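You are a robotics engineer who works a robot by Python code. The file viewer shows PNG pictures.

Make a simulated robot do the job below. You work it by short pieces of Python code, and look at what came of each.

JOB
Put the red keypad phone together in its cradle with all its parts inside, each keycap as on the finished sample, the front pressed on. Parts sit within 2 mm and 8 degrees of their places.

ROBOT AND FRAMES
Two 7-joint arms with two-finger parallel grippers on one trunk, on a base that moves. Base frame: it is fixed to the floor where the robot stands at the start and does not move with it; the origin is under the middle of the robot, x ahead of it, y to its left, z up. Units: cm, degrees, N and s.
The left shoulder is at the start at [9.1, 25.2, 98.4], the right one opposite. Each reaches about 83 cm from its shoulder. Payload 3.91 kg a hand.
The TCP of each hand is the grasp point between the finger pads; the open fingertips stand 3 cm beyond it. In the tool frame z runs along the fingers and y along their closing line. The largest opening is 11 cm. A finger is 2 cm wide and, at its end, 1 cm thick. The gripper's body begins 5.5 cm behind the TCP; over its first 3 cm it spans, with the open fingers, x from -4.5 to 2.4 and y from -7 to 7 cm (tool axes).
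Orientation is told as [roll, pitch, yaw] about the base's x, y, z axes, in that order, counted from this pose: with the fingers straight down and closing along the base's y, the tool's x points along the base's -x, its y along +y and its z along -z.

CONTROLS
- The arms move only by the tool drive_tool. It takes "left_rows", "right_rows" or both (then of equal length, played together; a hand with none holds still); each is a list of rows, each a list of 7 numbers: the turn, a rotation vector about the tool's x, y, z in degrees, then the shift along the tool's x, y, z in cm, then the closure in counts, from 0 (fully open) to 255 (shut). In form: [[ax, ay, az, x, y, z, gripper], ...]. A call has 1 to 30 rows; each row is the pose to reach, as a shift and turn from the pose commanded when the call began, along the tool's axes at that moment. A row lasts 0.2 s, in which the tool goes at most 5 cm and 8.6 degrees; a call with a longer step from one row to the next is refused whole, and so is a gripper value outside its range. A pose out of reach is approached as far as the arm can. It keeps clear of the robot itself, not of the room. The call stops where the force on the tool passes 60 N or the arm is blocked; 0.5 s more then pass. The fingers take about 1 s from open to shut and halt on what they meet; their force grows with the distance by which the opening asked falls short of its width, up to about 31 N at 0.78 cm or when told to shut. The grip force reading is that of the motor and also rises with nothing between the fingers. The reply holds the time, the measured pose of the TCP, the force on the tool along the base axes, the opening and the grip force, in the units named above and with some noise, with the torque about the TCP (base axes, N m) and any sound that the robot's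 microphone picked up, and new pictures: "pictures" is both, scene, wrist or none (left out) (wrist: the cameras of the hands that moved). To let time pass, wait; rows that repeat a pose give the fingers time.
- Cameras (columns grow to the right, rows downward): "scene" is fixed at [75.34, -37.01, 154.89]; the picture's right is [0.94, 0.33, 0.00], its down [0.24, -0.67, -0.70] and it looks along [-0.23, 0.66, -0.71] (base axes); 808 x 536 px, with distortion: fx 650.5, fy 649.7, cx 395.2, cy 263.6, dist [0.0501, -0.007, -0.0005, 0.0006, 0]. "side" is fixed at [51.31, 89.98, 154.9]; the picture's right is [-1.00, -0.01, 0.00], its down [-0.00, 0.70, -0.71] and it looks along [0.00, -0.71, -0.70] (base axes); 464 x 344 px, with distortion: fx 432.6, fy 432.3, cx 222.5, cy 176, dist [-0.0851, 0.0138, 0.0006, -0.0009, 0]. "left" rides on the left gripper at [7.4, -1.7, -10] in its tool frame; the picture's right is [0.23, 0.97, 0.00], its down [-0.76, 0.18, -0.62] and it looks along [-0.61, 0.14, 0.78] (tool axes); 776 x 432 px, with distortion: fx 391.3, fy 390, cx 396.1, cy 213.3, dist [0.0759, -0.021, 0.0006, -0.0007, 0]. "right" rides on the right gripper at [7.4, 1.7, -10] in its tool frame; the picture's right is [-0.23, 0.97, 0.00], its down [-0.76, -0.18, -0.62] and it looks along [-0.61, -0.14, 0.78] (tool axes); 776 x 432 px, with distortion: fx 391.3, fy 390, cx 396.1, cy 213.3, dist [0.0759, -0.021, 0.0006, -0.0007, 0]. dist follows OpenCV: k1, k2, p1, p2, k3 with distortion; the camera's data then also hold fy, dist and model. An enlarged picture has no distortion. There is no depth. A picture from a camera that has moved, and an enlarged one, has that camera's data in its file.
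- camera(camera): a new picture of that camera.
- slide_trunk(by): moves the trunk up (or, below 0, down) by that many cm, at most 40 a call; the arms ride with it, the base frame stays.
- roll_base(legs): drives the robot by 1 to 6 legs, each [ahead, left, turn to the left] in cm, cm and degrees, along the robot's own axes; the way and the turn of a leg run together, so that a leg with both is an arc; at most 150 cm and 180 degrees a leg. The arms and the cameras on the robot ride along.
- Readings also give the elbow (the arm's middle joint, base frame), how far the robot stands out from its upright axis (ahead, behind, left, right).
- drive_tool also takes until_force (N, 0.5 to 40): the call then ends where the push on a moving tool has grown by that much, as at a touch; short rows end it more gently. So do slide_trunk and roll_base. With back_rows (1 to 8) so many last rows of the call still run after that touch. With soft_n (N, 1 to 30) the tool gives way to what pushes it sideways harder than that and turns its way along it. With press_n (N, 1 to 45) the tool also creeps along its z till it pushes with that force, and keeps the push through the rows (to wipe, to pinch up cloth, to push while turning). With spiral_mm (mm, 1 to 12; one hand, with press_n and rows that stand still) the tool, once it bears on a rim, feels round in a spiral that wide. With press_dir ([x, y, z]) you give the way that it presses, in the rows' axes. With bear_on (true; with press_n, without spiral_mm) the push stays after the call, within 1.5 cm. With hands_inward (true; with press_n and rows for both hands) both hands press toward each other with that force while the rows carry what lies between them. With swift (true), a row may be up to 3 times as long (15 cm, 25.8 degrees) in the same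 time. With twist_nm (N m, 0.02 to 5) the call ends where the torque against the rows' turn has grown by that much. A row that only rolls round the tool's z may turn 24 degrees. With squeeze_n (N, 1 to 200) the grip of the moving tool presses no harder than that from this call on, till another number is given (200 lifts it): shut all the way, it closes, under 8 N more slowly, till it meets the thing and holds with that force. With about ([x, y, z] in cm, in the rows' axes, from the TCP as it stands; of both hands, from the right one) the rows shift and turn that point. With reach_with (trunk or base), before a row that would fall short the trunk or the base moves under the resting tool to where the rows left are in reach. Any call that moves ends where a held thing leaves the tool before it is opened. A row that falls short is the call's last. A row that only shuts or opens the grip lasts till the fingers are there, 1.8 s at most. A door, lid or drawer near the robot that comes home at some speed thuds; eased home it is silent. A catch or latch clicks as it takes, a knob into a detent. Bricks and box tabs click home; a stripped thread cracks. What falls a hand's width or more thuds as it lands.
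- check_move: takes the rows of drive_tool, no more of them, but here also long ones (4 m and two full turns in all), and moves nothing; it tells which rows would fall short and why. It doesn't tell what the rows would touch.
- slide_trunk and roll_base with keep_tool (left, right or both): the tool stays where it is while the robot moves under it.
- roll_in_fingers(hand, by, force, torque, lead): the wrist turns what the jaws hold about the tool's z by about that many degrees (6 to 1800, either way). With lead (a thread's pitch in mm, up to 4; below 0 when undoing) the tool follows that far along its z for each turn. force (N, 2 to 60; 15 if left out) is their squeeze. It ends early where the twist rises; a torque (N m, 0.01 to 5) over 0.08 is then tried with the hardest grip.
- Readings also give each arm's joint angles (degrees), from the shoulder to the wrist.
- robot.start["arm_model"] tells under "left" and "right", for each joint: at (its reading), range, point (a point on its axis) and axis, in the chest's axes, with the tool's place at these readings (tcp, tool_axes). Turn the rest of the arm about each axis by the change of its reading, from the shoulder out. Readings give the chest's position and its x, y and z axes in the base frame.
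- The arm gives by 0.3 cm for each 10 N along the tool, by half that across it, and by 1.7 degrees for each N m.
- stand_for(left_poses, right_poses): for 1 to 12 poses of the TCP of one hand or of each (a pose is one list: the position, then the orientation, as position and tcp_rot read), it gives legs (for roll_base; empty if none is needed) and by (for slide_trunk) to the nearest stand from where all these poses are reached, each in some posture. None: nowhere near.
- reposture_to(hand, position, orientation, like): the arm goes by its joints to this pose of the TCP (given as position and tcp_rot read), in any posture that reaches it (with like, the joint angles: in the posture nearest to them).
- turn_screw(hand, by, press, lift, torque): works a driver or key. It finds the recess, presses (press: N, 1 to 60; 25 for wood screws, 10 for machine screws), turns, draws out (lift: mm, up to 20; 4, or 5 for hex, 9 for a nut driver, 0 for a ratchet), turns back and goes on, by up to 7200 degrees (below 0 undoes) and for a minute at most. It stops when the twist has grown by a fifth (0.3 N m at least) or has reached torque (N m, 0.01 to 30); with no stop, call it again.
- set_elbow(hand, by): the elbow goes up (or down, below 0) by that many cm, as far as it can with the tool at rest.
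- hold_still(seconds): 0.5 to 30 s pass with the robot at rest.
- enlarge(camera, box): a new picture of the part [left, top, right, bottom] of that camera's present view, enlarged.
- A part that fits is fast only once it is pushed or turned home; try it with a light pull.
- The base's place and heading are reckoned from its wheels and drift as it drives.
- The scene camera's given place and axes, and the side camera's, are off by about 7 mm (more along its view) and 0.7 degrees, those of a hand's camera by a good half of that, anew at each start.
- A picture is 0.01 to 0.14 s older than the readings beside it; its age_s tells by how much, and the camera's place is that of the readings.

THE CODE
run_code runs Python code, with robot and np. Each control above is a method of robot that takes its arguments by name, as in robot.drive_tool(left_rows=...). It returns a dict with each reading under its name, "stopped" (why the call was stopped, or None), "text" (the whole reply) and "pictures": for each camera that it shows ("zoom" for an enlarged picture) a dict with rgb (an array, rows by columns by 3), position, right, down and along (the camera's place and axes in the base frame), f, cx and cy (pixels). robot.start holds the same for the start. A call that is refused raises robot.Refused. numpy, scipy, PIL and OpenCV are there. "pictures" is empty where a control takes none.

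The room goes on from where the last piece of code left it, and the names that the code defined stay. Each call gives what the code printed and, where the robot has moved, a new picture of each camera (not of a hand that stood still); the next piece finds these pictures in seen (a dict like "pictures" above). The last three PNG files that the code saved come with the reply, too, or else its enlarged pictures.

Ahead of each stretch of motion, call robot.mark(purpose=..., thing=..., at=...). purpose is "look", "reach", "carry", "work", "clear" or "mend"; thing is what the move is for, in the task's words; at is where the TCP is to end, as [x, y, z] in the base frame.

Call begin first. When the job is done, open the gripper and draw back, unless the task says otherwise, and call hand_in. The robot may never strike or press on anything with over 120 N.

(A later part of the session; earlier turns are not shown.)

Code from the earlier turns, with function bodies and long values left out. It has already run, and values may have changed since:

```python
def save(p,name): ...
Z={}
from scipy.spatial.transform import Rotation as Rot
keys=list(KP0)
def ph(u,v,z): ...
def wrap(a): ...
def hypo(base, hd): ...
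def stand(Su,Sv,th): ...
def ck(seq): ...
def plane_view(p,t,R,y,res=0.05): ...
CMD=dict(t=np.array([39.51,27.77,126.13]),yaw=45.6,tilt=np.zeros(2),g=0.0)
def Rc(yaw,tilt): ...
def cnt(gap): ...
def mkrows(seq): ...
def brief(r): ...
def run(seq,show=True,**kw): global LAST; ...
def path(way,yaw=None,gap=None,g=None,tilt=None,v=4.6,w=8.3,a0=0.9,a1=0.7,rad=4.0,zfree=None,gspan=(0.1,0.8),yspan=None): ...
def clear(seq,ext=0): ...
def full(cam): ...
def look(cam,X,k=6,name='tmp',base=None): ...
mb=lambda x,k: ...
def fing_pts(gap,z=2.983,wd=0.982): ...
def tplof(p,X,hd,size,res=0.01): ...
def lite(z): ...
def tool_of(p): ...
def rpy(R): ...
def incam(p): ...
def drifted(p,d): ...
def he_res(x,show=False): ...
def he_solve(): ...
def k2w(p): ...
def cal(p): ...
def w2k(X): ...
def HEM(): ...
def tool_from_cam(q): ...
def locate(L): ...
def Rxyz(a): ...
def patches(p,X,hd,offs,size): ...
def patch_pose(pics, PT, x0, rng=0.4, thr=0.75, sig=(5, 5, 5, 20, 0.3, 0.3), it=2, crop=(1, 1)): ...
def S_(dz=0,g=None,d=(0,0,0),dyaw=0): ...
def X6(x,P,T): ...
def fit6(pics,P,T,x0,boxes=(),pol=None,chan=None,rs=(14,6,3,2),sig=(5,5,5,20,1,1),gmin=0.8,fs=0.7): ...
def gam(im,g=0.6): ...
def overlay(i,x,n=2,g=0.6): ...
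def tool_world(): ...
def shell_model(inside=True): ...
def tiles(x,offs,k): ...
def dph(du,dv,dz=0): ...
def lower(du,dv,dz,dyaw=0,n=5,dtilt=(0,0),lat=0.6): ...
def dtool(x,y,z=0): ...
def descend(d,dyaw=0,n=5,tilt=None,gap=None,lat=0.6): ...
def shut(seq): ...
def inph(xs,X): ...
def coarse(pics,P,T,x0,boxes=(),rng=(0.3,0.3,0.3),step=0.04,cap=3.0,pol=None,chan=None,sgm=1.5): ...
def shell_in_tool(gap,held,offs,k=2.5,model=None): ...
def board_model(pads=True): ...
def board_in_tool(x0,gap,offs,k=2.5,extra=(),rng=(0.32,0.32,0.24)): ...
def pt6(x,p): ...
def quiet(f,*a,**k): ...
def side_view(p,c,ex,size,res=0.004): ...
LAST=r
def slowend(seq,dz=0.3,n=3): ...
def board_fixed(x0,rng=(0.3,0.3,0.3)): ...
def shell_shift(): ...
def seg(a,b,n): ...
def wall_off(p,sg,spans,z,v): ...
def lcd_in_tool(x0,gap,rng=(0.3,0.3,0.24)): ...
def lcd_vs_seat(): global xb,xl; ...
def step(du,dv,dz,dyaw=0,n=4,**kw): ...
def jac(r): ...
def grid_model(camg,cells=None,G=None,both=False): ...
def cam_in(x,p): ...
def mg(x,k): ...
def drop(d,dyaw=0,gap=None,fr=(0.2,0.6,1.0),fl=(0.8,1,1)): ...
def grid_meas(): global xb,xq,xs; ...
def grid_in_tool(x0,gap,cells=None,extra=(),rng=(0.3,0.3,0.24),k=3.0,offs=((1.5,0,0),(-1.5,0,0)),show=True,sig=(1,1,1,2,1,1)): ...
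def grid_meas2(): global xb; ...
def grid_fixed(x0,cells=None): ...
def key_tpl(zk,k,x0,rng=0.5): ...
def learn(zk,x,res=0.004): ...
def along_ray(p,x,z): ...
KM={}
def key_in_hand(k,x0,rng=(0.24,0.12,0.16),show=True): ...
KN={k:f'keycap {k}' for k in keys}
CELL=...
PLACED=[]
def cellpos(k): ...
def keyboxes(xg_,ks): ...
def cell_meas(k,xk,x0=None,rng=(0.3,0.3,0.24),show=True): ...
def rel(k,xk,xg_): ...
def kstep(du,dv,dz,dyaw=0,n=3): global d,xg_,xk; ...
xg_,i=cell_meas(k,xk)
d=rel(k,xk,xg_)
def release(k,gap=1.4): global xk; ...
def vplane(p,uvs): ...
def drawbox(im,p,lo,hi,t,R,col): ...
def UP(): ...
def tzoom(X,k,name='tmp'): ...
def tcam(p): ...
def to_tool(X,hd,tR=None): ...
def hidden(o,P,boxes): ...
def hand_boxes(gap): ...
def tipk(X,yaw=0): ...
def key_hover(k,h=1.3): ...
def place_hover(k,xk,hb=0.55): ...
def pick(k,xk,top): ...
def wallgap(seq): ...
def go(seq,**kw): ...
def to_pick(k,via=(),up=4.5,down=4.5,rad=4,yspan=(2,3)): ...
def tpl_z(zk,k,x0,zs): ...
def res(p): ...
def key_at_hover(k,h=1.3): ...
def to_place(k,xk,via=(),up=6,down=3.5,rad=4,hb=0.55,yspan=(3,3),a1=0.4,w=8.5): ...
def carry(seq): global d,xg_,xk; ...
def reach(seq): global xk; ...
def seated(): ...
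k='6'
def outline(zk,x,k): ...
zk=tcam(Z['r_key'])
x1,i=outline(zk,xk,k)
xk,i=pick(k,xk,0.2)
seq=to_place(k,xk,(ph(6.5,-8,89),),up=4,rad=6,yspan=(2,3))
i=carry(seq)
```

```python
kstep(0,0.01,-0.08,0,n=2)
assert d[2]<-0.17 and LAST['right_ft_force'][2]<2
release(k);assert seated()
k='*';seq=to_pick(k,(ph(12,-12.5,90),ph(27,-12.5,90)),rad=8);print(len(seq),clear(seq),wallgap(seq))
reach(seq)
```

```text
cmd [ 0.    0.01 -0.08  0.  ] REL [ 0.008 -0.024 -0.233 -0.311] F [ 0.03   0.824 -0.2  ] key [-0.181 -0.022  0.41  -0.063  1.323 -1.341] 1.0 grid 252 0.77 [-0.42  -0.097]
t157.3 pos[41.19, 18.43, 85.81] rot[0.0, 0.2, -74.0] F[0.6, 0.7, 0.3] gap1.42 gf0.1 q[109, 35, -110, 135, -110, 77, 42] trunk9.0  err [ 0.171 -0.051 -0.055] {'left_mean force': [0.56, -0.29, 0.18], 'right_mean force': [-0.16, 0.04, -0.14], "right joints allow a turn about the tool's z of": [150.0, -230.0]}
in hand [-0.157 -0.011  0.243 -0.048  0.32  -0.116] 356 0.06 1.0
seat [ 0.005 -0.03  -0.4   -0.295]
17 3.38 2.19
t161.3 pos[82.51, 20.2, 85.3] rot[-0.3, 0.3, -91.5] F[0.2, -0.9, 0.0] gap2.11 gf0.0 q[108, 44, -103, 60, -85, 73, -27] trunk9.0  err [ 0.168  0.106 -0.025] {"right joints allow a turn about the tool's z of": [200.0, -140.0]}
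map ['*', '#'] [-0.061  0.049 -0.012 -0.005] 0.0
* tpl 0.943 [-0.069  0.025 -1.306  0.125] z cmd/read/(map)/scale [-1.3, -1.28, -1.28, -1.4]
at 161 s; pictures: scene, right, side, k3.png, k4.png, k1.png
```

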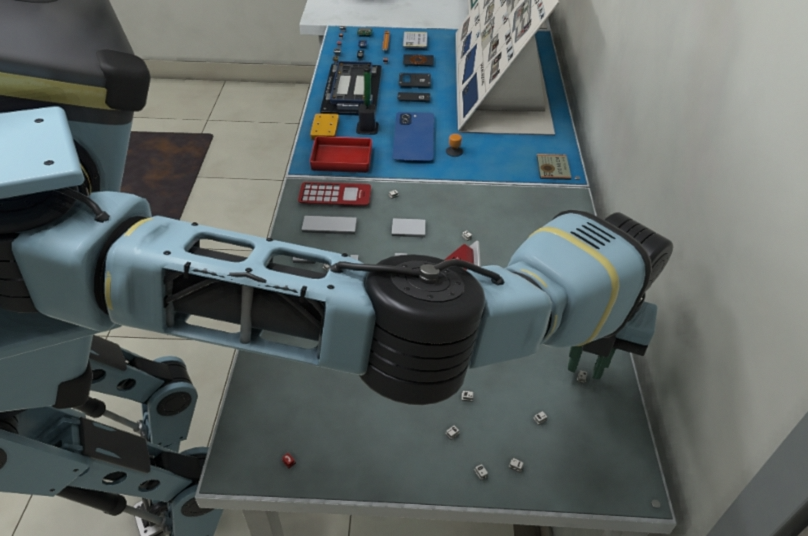

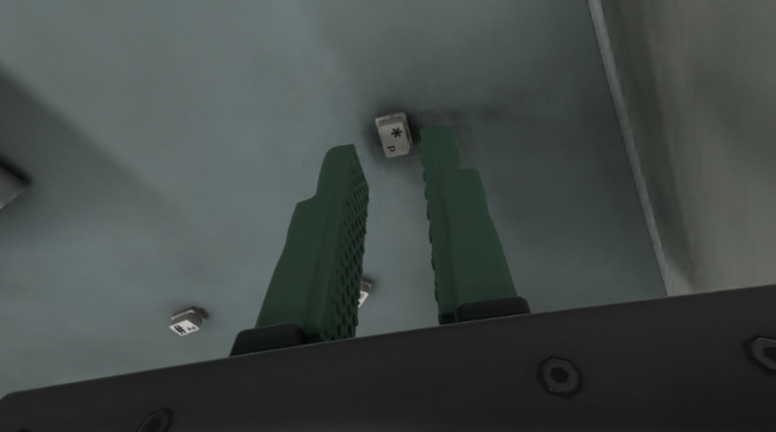

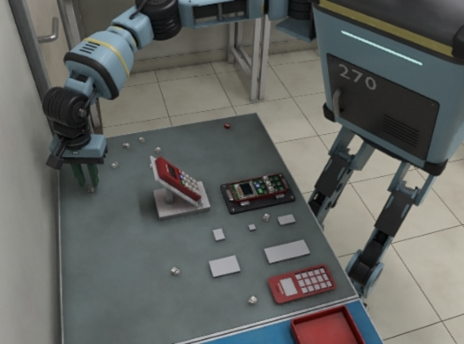

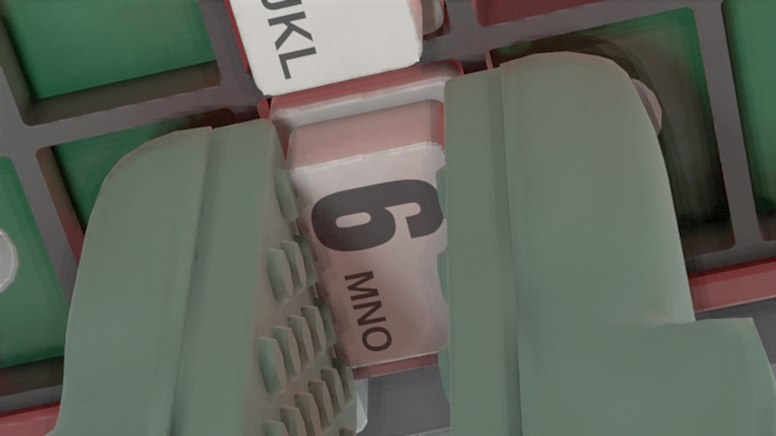

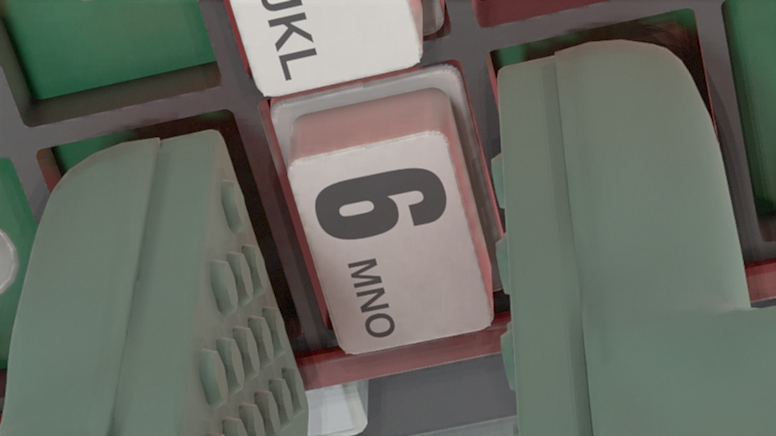

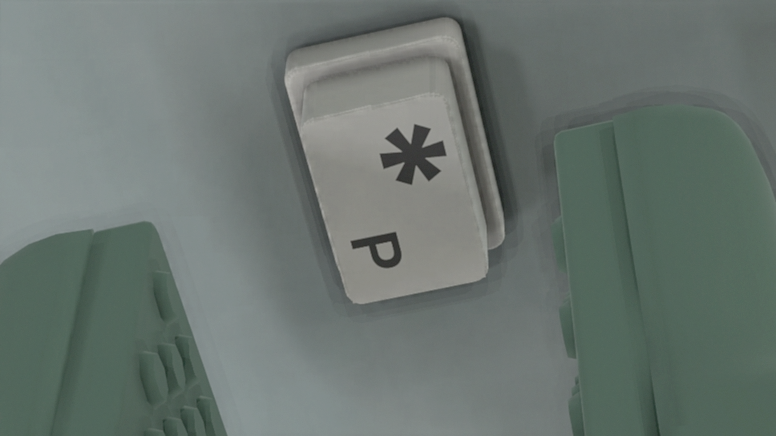

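```python
def refine(k,xk,wz=0.05):
    zk=tcam(Z['r_key']);x1,i=outline(zk,xk,k);zo=x1[2]-(0.16 if k not in('red',) else 0.)
    ok=i['inl']>0.85 and abs(zo-xk[2])<0.2
    z=np.average([xk[2],zo],weights=[wz**-2,ok*0.06**-2]);a=along_ray(zk,xk,z);b=along_ray(zk,x1,z)
    print('outline z',round(zo,3),'inl',round(i['inl'],2),'diff',(b-a)[[0,1,3]])
    if ok and np.linalg.norm((b-a)[:2])<0.04: a[:2]=(a[:2]+b[:2])/2;a[3]+=0.5*wrap(b[3]-a[3])
    a[4:]=0;KM[k]=learn(zk,a);return a
xk=refine(k,xk,0.04);print(xk)
xk,i=pick(k,xk,0.18)
assert i['inl']>0.8 and 0.7<LAST['right_finger_gap']<1.0
OFFK=(-0.15,0.03,0)
seq=to_place(k,xk,(ph(27,-12.5,90),ph(10,-12.5,90)),up=5,rad=8);print(len(seq),clear(seq))
i=carry(seq)
```

```text
outline z -1.255 inl 0.87 diff [-0.024  0.001 -0.013]
[-0.09   0.028 -1.29   0.118  0.     0.   ]
t163.5 pos[82.38, 19.93, 83.76] rot[-0.2, -0.2, -91.4] F[0.0, 0.2, 0.0] gap0.82 gf21.1 q[107, 43, -103, 59, -85, 72, -28] trunk9.0  err [ 0.013 -0.053 -0.095] {'left_mean force': [-0.03, 0.06, -0.01], 'right_mean force': [0.03, 0.18, 0.09], "right joints allow a turn about the tool's z of": [200.0, -140.0]}
in hand [-0.33  -0.011  0.241  0.499 -0.215  0.36 ] 320 0.06 1.0
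20 3.19
t167.8 pos[37.78, 20.99, 86.77] rot[-0.3, 0.2, -74.8] F[0.6, 0.5, 0.2] gap0.82 gf21.0 q[109, 27, -107, 132, -107, 79, 48] trunk9.0  err [ 0.121 -0.008 -0.024] {"right joints allow a turn about the tool's z of": [130.0, -230.0]}
in hand [-0.333 -0.011  0.242  0.476 -0.241  0.375] 317 0.06 1.0
grid [ 1.359  2.674 -1.138 90.951 -0.112 -0.304] 161 161 0.15 0.93
REL [-0.031  0.03   0.517 -0.474]
at 168 s; pictures: scene, right, side, k2.png
```

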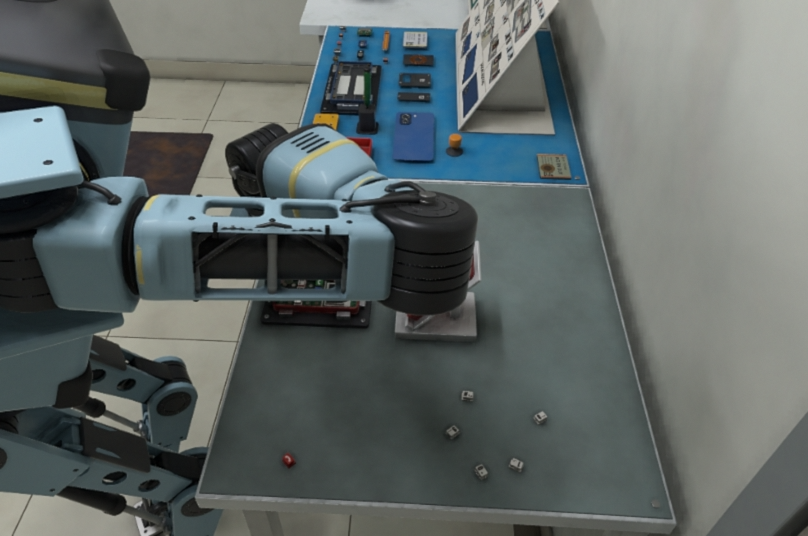

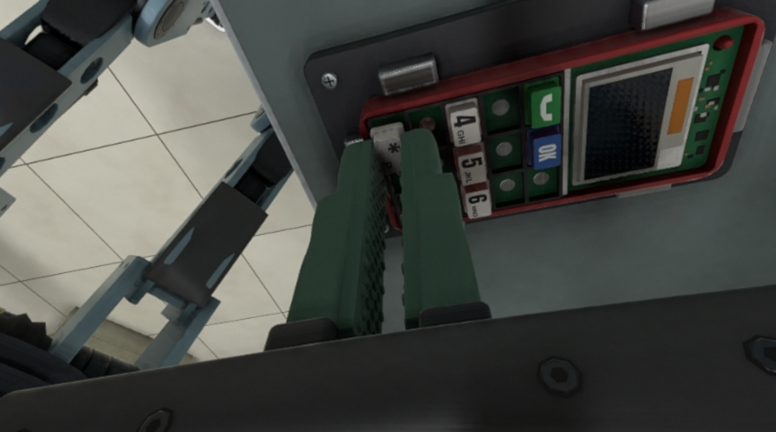

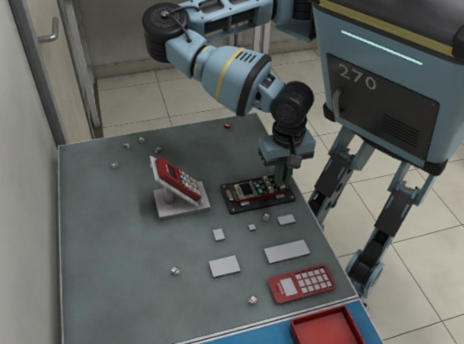

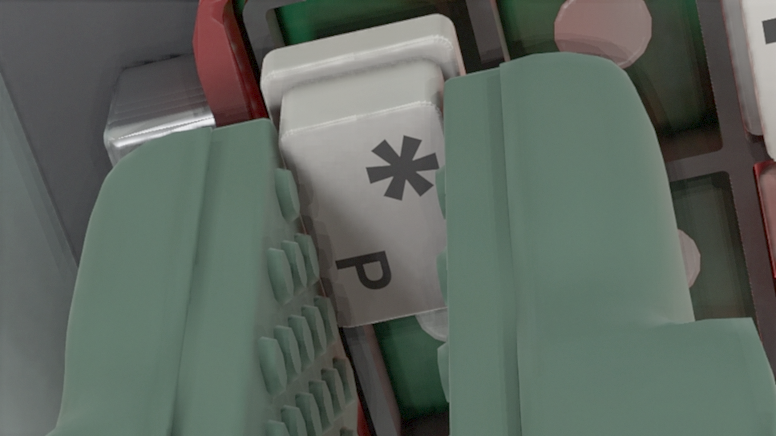

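```python
kstep(0.0,-0.02,-0.39,0.25)
if max(abs(d[0]),abs(d[1]))<0.035: kstep(-0.5*d[0],-0.5*d[1],-0.25-d[2],0)
```

```text
cmd [ 0.   -0.02 -0.39  0.25] REL [ 0.097  0.032  0.168 -0.497] F [ 0.037 -1.676 -0.5  ] key [-0.331 -0.011  0.239  0.474 -0.248  0.357] 1.0 grid 185 0.97 [-0.1   -0.382]
at 169 s; pictures: scene, right, side, k3.png
```

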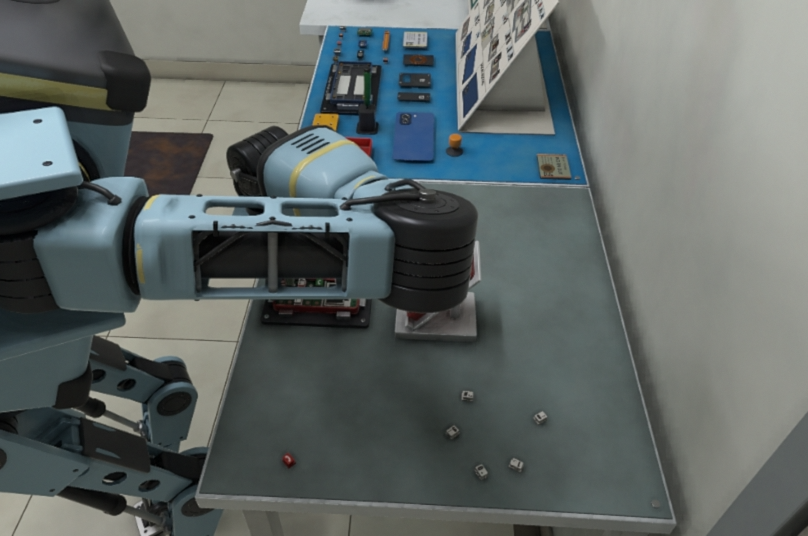

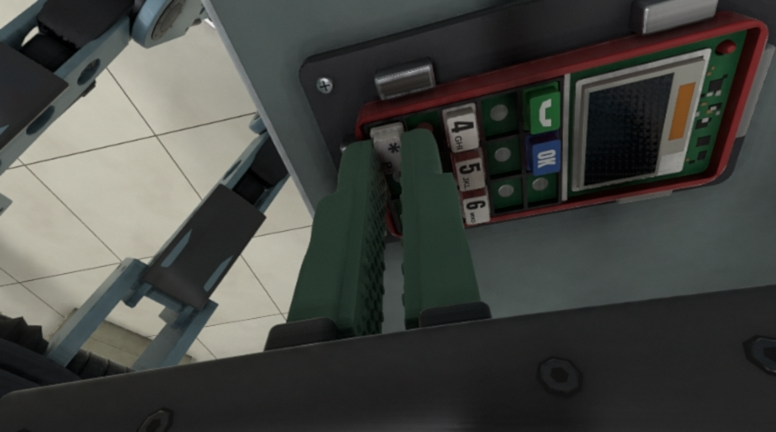

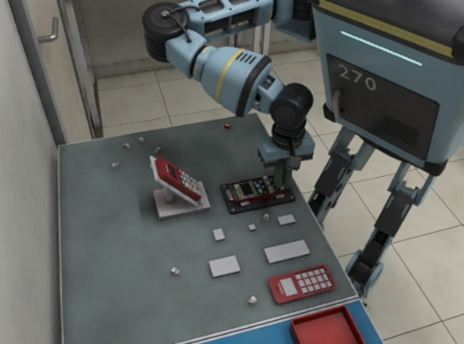

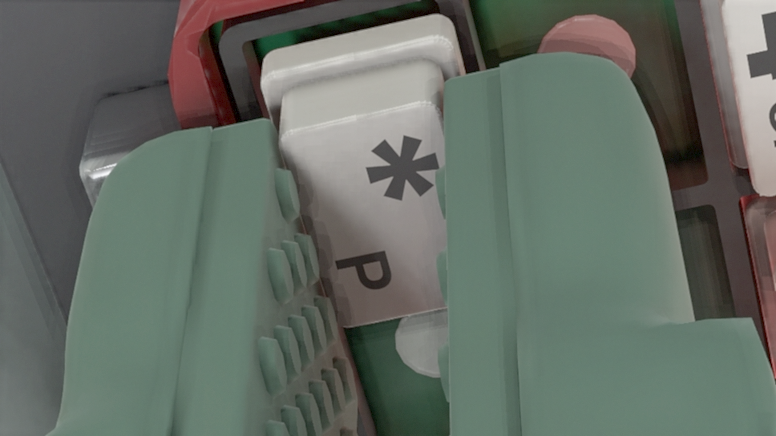

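```python
kstep(-0.075,-0.02,-0.07,0.1,n=2)
if max(abs(d[0]),abs(d[1]))<0.035: kstep(-0.5*d[0],-0.5*d[1],-0.25-d[2],0)
```

```text
cmd [-0.075 -0.02  -0.07   0.1  ] REL [ 0.102  0.034  0.058 -0.475] F [ 0.139  0.48  -0.3  ] key [-0.331 -0.011  0.24   0.474 -0.255  0.364] 1.0 grid 177 0.99 [-0.138 -0.377]
at 169 s; pictures: scene, side, k3.png
```

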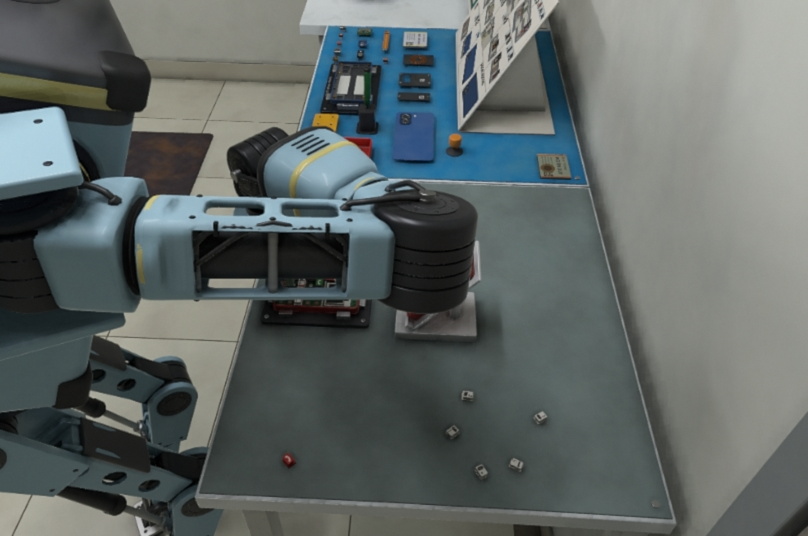

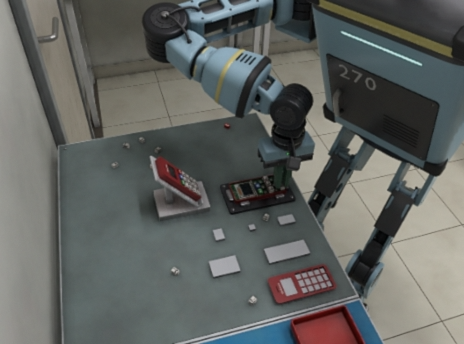

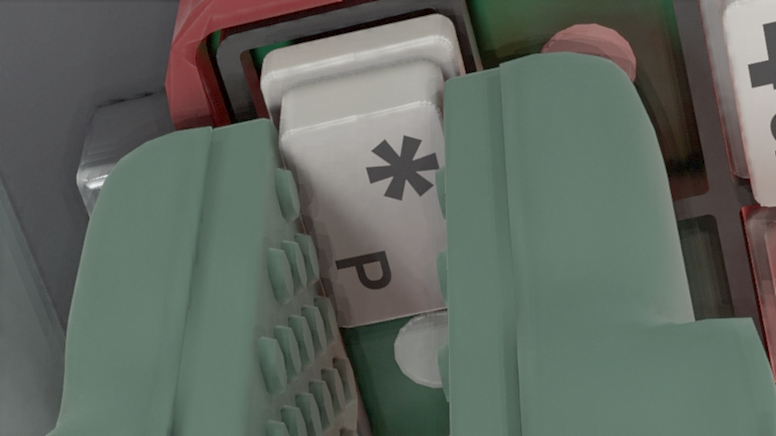

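```python
kstep(-0.06,-0.015,0.0,0.0,n=2)
if max(abs(d[0]),abs(d[1]))<0.035: kstep(-0.5*d[0],-0.5*d[1],-0.25-d[2],0)
```

```text
cmd [-0.06  -0.015  0.     0.   ] REL [ 0.002  0.03   0.065 -0.507] F [0.22  0.041 0.   ] key [-0.331 -0.011  0.239  0.47  -0.243  0.358] 1.0 grid 180 0.98 [-0.114 -0.433]
cmd [-0.001 -0.015 -0.315  0.   ] REL [-0.004 -0.027 -0.301 -0.482] F [0.687 0.218 0.   ] key [-0.33  -0.011  0.238  0.463 -0.248  0.356] 1.0 grid 174 0.97 [-0.137 -0.407]
at 171 s; pictures: scene, right, side, k3.png
```

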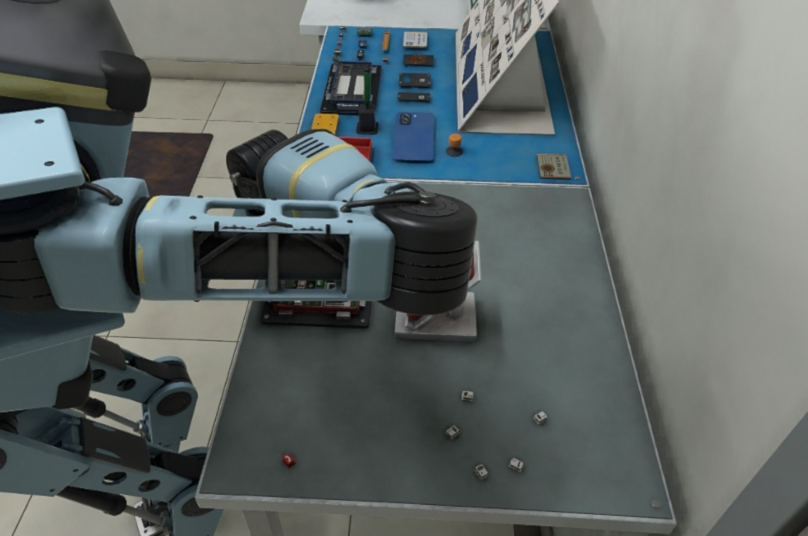

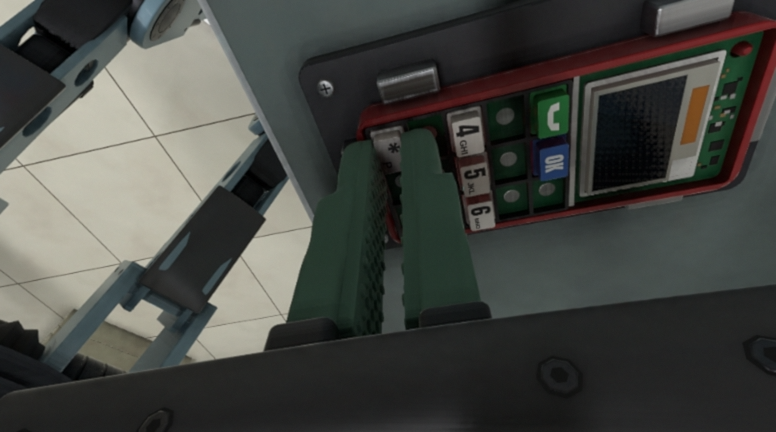

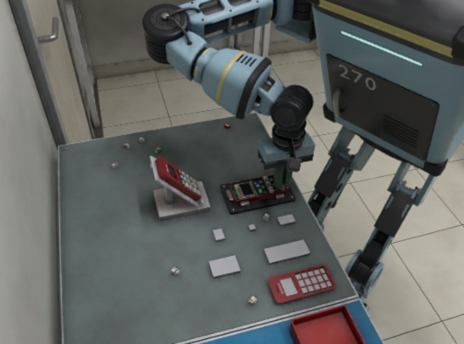

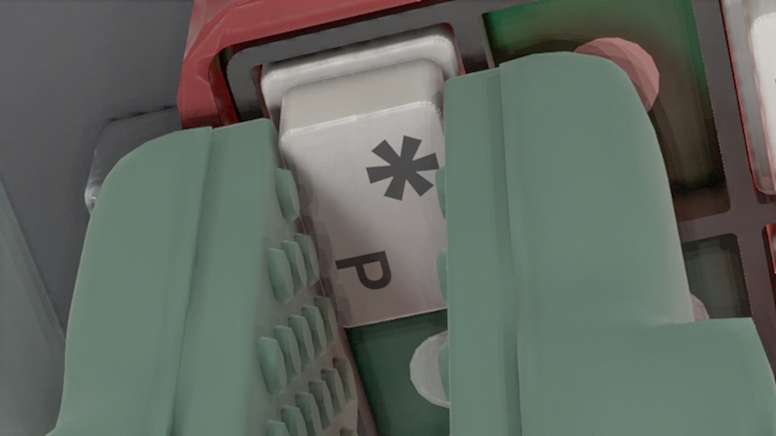

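```python
release(k);assert seated()
KG={}
def pose_in(xg,x):
    Rg=Rxyz([xg[4],xg[5],xg[3]]);e=Rot.from_matrix(Rg.T@Rxyz([x[4],x[5],x[3]])).as_euler('xyz',degrees=True);return np.r_[Rg.T@(x[:3]-xg[:3]),e[2],e[0],e[1]]
def pose_out(xg,x):
    Rg=Rxyz([xg[4],xg[5],xg[3]]);e=Rot.from_matrix(Rg@Rxyz([x[4],x[5],x[3]])).as_euler('xyz',degrees=True);return np.r_[Rg@x[:3]+xg[:3],e[2],e[0],e[1]]
def survey(xg,held=(),only=None,store=True):
    bx=hand_boxes(LAST['right_finger_gap']+0.06)+list(held);o=tcam(full('right'))['position']
    for j in (only or PLACED):
        x0=pose_out(xg,np.r_[cellpos(j)+[0,0,0.52],-90,0,0]);Q=X6(x0,*KM[j])[0];vis=1-hidden(np.asarray(o),Q,bx).mean()
        if vis<0.6: continue
        zj=tcam(tzoom(x0[:3],6));x1=coarse([zj],*KM[j],x0,bx,rng=(0.08,0.08,0.06),step=0.02,pol=1,chan=[1,0,0],cap=6)
        x,i=fit6([zj],*KM[j],x1,bx,pol=1,chan=[1,0,0],rs=(4,3,2),sig=(1,1,1,5,5,5),gmin=2);p=pose_in(xg,x)
        print(j,'vis %.2f'%vis,(p-np.r_[cellpos(j),-90,0,0]).round(3),i['n'],round(i['inl'],2))
        if store and i['inl']>0.9: KG.setdefault(j,[]).append(p)
cells=[CELL[j] for j in keys if j not in PLACED]
xg2,i=grid_in_tool(xg_,LAST['right_finger_gap']+0.04,cells,keyboxes(xg_,PLACED),rng=(0.08,0.08,0.08),k=3.0,offs=((1.6,0.3,0),(-1.6,0.3,0)),sig=(1,1,1,0.5,0.15,0.15));print(xg_)
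survey(xg_)
```

```text
t171.1 pos[37.74, 20.9, 85.95] rot[-0.2, 0.4, -74.1] F[0.6, 0.7, 0.6] gap1.42 gf0.0 q[109, 27, -109, 132, -108, 78, 48] trunk9.0  err [ 0.193  0.007 -0.069] {'left_mean force': [-0.11, -0.06, 0.0], 'right_mean force': [0.02, -0.36, 0.11], "right joints allow a turn about the tool's z of": [130.0, -230.0]}
in hand [-0.328 -0.019  0.174  0.175  0.056  0.001] 356 0.04 1.0
seat [-0.008 -0.034 -0.365 -0.77 ]
grid [ 1.312  2.63  -0.281 90.449 -0.085 -0.37 ] 189 184 0.17 0.97
[ 1.304  2.641 -0.318 90.945 -0.137 -0.407]
green vis 1.00 [ 0.035 -0.042  0.491 -0.404 -0.137 -0.401] 356 1.0
ok vis 1.00 [ 0.047 -0.052  0.487 -0.396 -0.324 -0.465] 356 1.0
4 vis 1.00 [ 0.011 -0.05   0.519 -0.277  0.292 -0.001] 346 1.0
* vis 1.00 [-0.003 -0.035  0.515 -0.768 -0.356  0.149] 356 1.0
at 171 s; pictures: scene, right, side, k4.png
```

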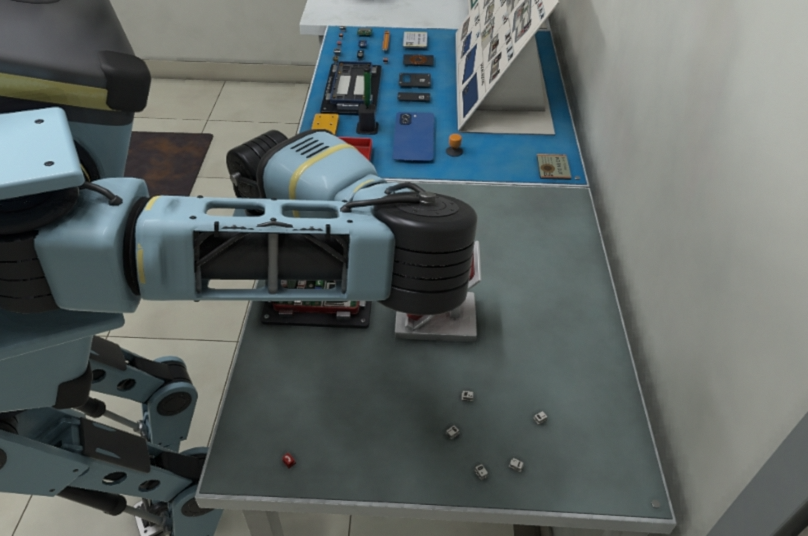

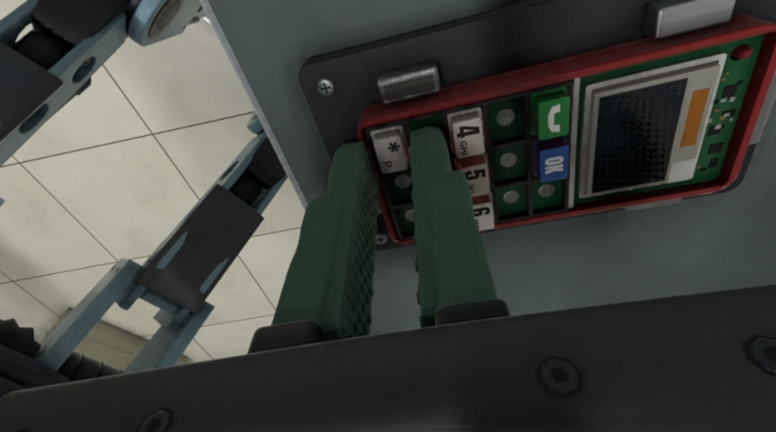

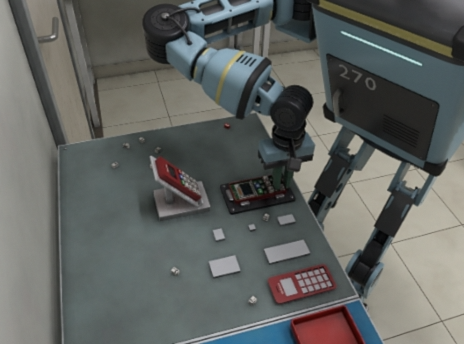

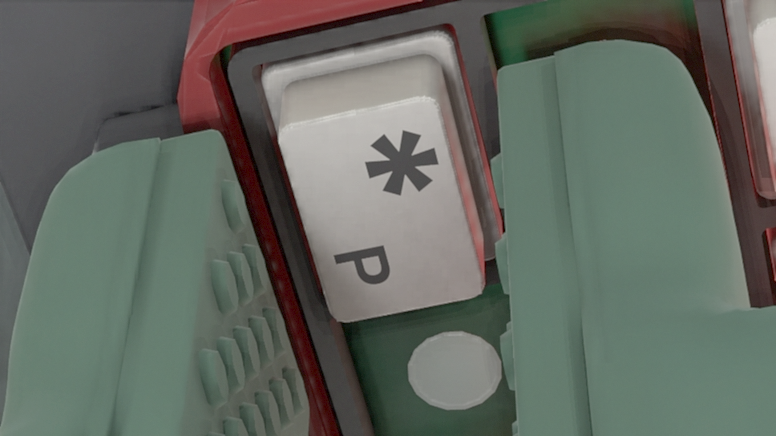

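```python
KG={};survey(xg2)
def release(k,gap=1.4):
    global xk,xg_
    robot.mark(purpose='clear',thing=KN[k],at=[float(a) for a in CMD['t']+[0,0,4.5]])
    r=run([S_(0,cnt(gap))])
    if k not in PLACED: PLACED.append(k)
    xk,i=key_in_hand(k,xk,rng=(0.1,0.1,0.3));save(gam(Z['r_key2']['rgb']),'k4.png')
    xg_,i=remeas(xg_);print('seat',rel(k,xk,xg_))
def remeas(xg):
    cells=[CELL[j] for j in keys if j not in PLACED]
    return grid_in_tool(xg,LAST['right_finger_gap']+0.04,cells,keyboxes(xg,PLACED),rng=(0.08,0.08,0.08),k=3.0,offs=((1.6,0.3,0),(-1.6,0.3,0)),sig=(1,1,1,0.5,0.15,0.15))
k='0'
for via in [(),(ph(5,-6,89),),(ph(8,-10,89),)]:
    seq=to_pick(k,via,rad=6);tx=robot.check_move(right_rows=mkrows(seq))['text'];print(len(seq),clear(seq),tx[:100])
    if 'every' in tx and clear(seq)>2.5: break
reach(seq);xk=refine(k,xk,0.04)
```

```text
green vis 1.00 [ 0.027 -0.002  0.468  0.108 -0.053 -0.366] 356 1.0
ok vis 1.00 [ 0.057 -0.016  0.456  0.138 -0.161 -0.409] 356 1.0
4 vis 1.00 [ 0.008 -0.042  0.48   0.225  0.344 -0.056] 343 1.0
* vis 1.00 [-0.007 -0.049  0.475 -0.274 -0.324  0.103] 356 1.0
16 5.12 every row is in reach
t174.6 pos[73.0, 2.35, 85.08] rot[0.2, 0.1, -43.0] F[-0.3, -0.9, 0.4] gap2.02 gf0.2 q[114, 79, -111, 106, -96, 69, -63] trunk9.0  err [ 0.19   0.142 -0.247] {"right joints allow a turn about the tool's z of": [230.0, -110.0]}
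map ['0', '1'] [ 0.129 -0.083 -0.024 -0.206] 0.0
0 tpl 0.988 [-0.095 -0.157 -1.179  0.27 ] z cmd/read/(map)/scale [-1.3, -0.98, -1.18, -1.24]
outline z -1.263 inl 0.99 diff [-0.016  0.001  0.054]
at 175 s; pictures: scene, right, side, k1.png
```

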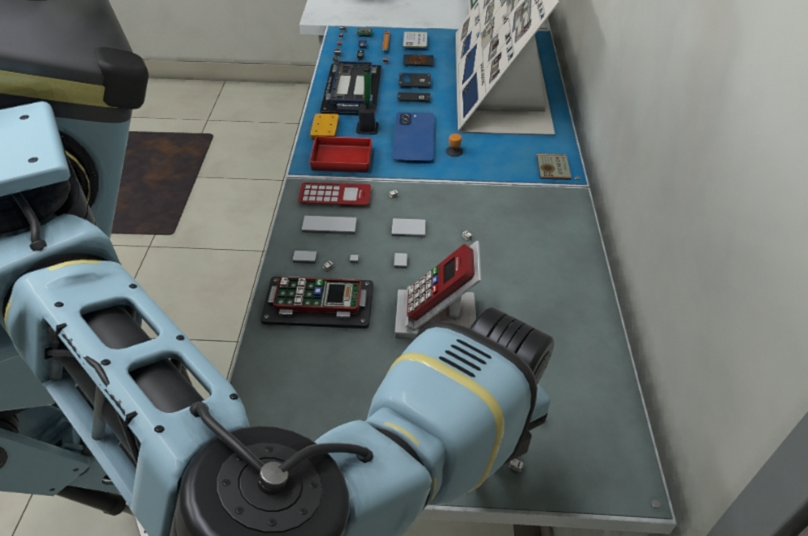

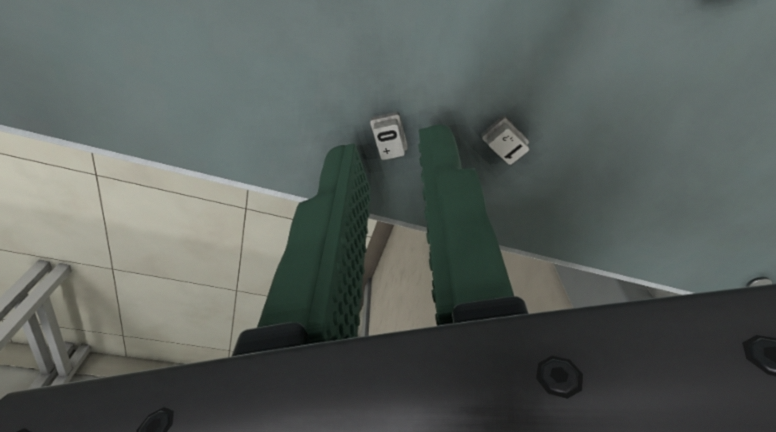

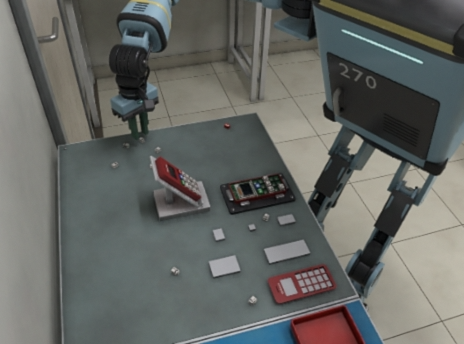

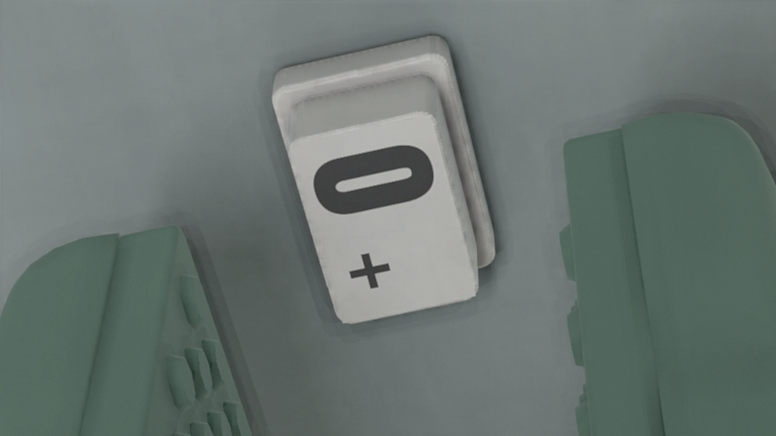

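```python
xk,i=pick(k,xk,0.18)
assert i['inl']>0.8 and 0.7<LAST['right_finger_gap']<1.0
OFFK=(-0.26,-0.03,0)
seq=to_place(k,xk,(),up=6,rad=6,hb=0.35);print(len(seq),clear(seq))
i=carry(seq)
```

```text
t176.4 pos[72.81, 2.14, 83.83] rot[0.3, 0.2, -42.5] F[0.2, -0.6, 0.1] gap0.88 gf7.1 q[112, 79, -112, 106, -97, 67, -64] trunk9.0  err [ 0.028  0.123 -0.112] {'left_mean force': [-0.02, 0.22, 0.24], 'right_mean force': [0.0, 0.01, 0.11], "right joints allow a turn about the tool's z of": [230.0, -100.0]}
in hand [-0.197 -0.027  0.179  0.196  1.751  0.057] 321 0.06 1.0
18 6.31
t180.3 pos[38.15, 19.54, 86.63] rot[-0.1, 0.2, -74.6] F[0.8, 0.4, 0.1] gap0.87 gf7.8 q[109, 29, -109, 135, -108, 78, 49] trunk9.0  err [ 0.135  0.142 -0.025] {"right joints allow a turn about the tool's z of": [130.0, -230.0]}
in hand [-0.201 -0.024  0.185  0.42   1.559  0.05 ] 319 0.08 1.0
grid [-0.143  2.682 -1.013 90.833 -0.088 -0.189] 206 207 0.23 0.92
REL [-0.057  0.097  0.328 -0.413]
at 180 s; pictures: scene, right, side, k2.png
```

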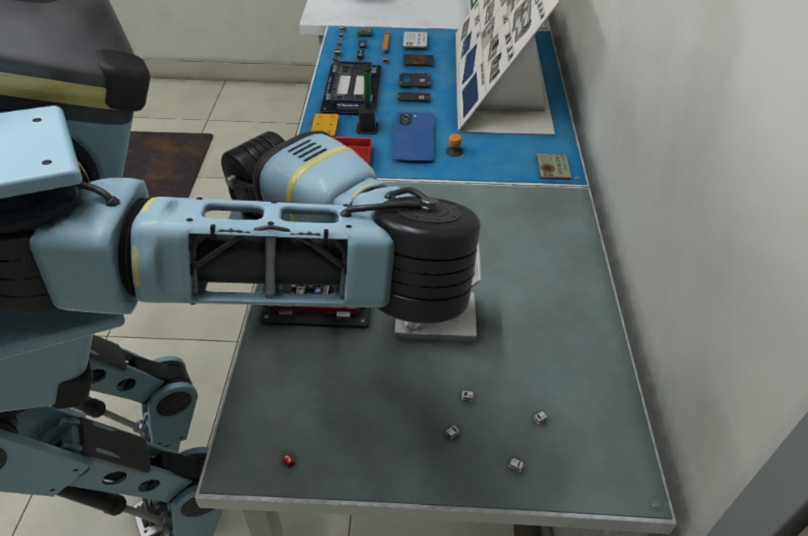

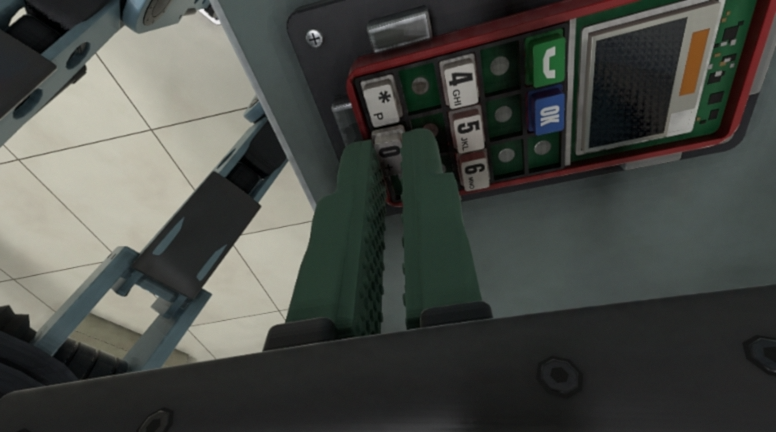

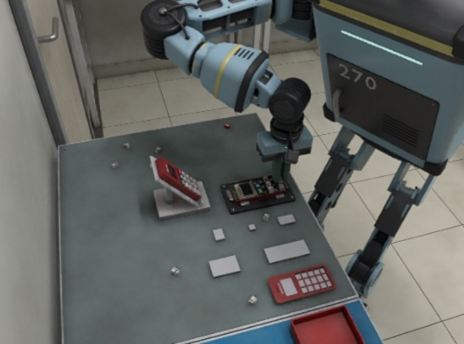

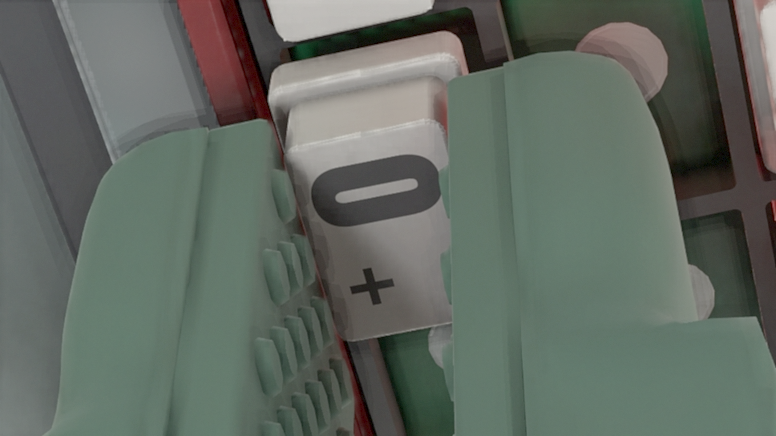

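```python
def insert(depth=-0.25,first=None,tol=0.035,nmax=4):
    if first is not None: kstep(*first)
    for n_ in range(nmax):
        if max(abs(d[0]),abs(d[1]))<tol and d[2]<0.22:
            kstep(-0.4*d[0],-0.4*d[1],depth-d[2],0);return d[2]<depth+0.1
        if d[2]<0.02: return False
        c=np.array([-0.7*a if abs(a)>0.02 else 0 for a in d[:2]])
        kstep(c[0],c[1],min(0,0.13-d[2]),0,n=2)
    return False
print(insert(first=(0.0,-0.06,-0.2,0.15)))
```

```text
cmd [ 0.   -0.06 -0.2   0.15] REL [-0.005 -0.063  0.113 -0.386] F [ 0.002  0.728 -0.3  ] key [-0.202 -0.024  0.187  0.412  1.56   0.067] 1.0 grid 203 0.92 [-0.139 -0.274]
cmd [0.    0.044 0.    0.   ] REL [-0.002 -0.048  0.114 -0.388] F [-0.109  0.344  0.2  ] key [-0.202 -0.023  0.187  0.418  1.556  0.076] 1.0 grid 206 0.93 [-0.122 -0.326]
cmd [0.    0.033 0.    0.   ] REL [-0.002 -0.042  0.124 -0.392] F [-0.192  0.055 -0.3  ] key [-0.202 -0.023  0.187  0.414  1.539  0.071] 1.0 grid 203 0.91 [-0.158 -0.32 ]
cmd [0.    0.029 0.    0.   ] REL [ 0.001  0.048  0.118 -0.407] F [-0.606 -0.658  0.6  ] key [-0.202 -0.024  0.186  0.412  1.545  0.072] 1.0 grid 205 0.93 [-0.156 -0.282]
cmd [ 0.    -0.034  0.     0.   ] REL [-0.007  0.047  0.099 -0.373] F [-0.015 -0.412  0.4  ] key [-0.201 -0.024  0.186  0.416  1.554  0.064] 1.0 grid 206 0.93 [-0.055 -0.244]
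False
at 183 s; pictures: scene, side, k3.png
```

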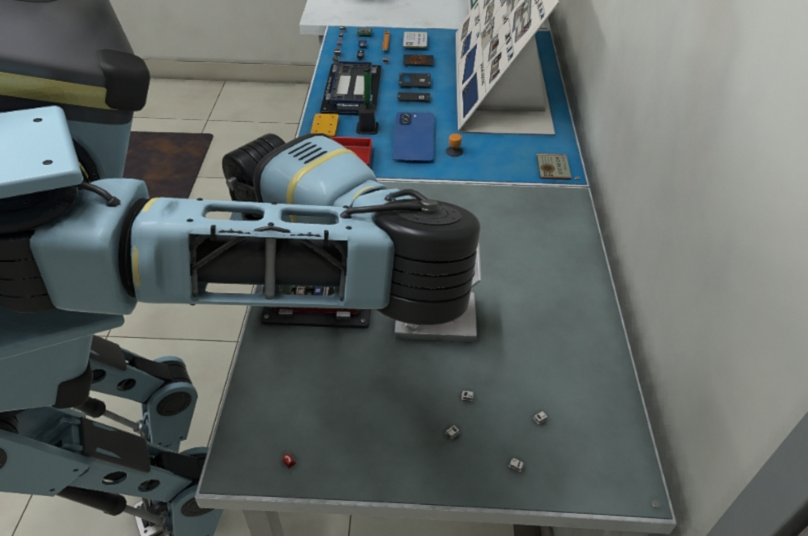

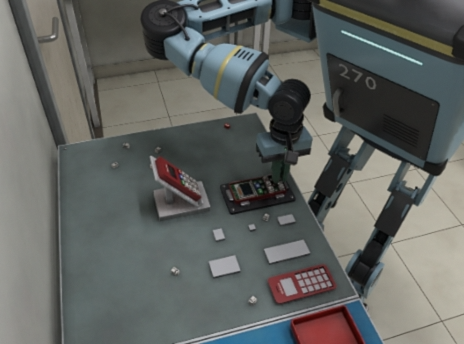

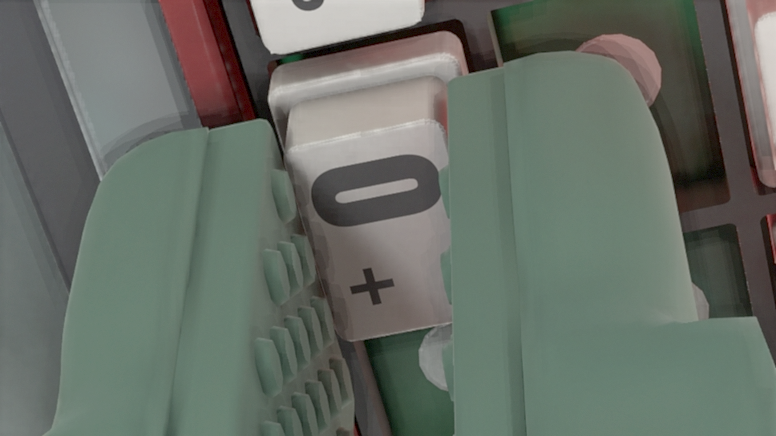

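```python
kstep(0.0,-0.025,-0.33,0,n=4)
```

```text
cmd [ 0.    -0.025 -0.33   0.   ] REL [ 0.001 -0.017 -0.164  0.046] F [-0.88  -0.163  0.9  ] key [-0.201 -0.024  0.186  0.415  1.51   0.055] 1.0 grid 201 0.94 [-0.134 -0.297]
at 185 s; pictures: scene, side, k3.png
```

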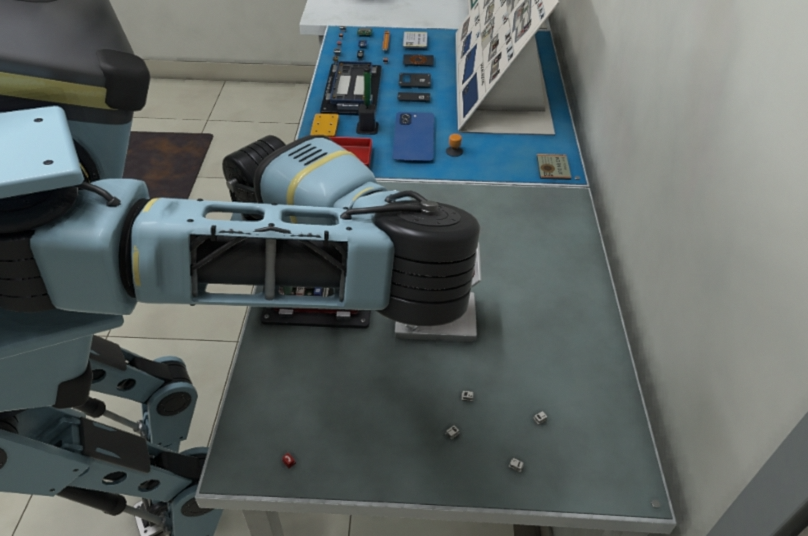

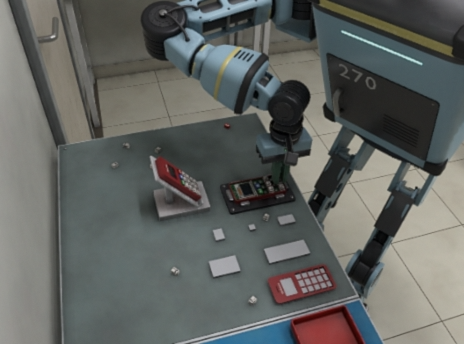

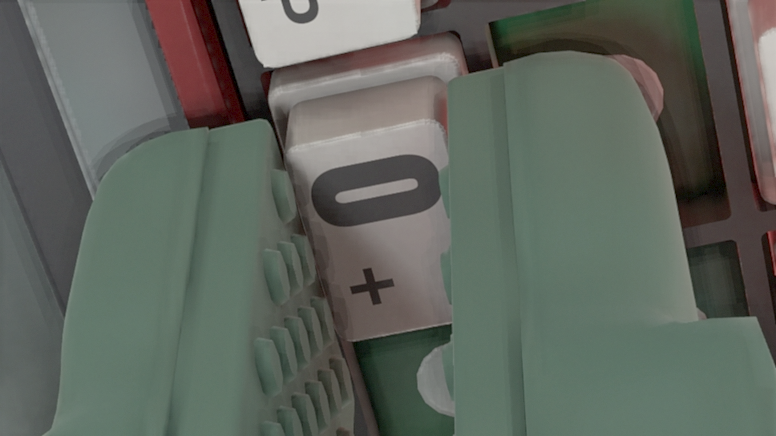

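```python
survey(xg_,held=[((xk[0]-0.78,-0.57,xk[2]-0.92),(xk[0]+0.78,0.57,xk[2]+0.02))])
release(k);assert seated()
survey(xg_,only=[k])
k='#'
for via in [(),(ph(5,-8,89),),(ph(9,-13,89),),(ph(10,-16,89),)]:
    seq=to_pick(k,via,rad=6);tx=robot.check_move(right_rows=mkrows(seq))['text'];print(len(seq),clear(seq),tx[:100])
    if 'every' in tx and clear(seq)>2.5: break
reach(seq);xk=refine(k,xk,0.04)
```

```text
green vis 1.00 [ 0.019 -0.015  0.473  0.408 -0.481 -0.689] 356 1.0
ok vis 1.00 [ 0.049 -0.017  0.476  0.457 -0.15  -0.289] 356 1.0
5 vis 0.98 [ 0.029 -0.036  0.491  0.438 -0.127  0.013] 345 1.0
4 vis 1.00 [-0.004 -0.039  0.501  0.442  0.395  0.03 ] 356 1.0
* vis 1.00 [-0.022 -0.041  0.498  0.312 -0.505  0.138] 356 1.0
t185.1 pos[38.13, 19.49, 86.17] rot[-0.1, 0.3, -74.6] F[0.2, 0.5, 0.3] gap1.36 gf0.1 q[109, 29, -109, 135, -109, 78, 49] trunk9.0  err [0.112 0.103 0.045] {'left_mean force': [-0.1, 0.26, -0.07], 'right_mean force': [-0.21, -0.31, -0.27], "right joints allow a turn about the tool's z of": [130.0, -230.0]}
in hand [-0.169 -0.015 -0.036  0.359  0.283 -0.202] 356 0.06 1.0
grid [-0.236  2.606 -0.495 90.388 -0.092 -0.27 ] 196 195 0.19 0.91
seat [ 0.007 -0.051 -0.408 -0.029]
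0 vis 1.00 [ 0.007 -0.049  0.473 -0.027  0.013 -0.1  ] 356 1.0
16 1.88 every row is in reach
16 2.35 every row is in reach
16 2.35 every row is in reach
16 2.35 every row is in reach
t188.9 pos[68.82, 12.22, 85.35] rot[0.1, 0.2, 12.7] F[0.6, 0.1, 0.2] gap2.08 gf0.0 q[119, 64, -117, 107, -95, 68, -104] trunk9.0  err [ 0.153 -0.021  0.019] {"right joints allow a turn about the tool's z of": [270.0, -60.0]}
map ['#', '9'] [ 0.091 -0.023  0.013 -0.007] 0.0
# tpl 0.983 [-0.19  -0.052 -1.233  0.11 ] z cmd/read/(map)/scale [-1.3, -1.2, -1.21, -1.28]
outline z -1.261 inl 0.98 diff [-0.006  0.007 -0.359]
at 189 s; pictures: scene, right, side, k4.png, k1.png
```

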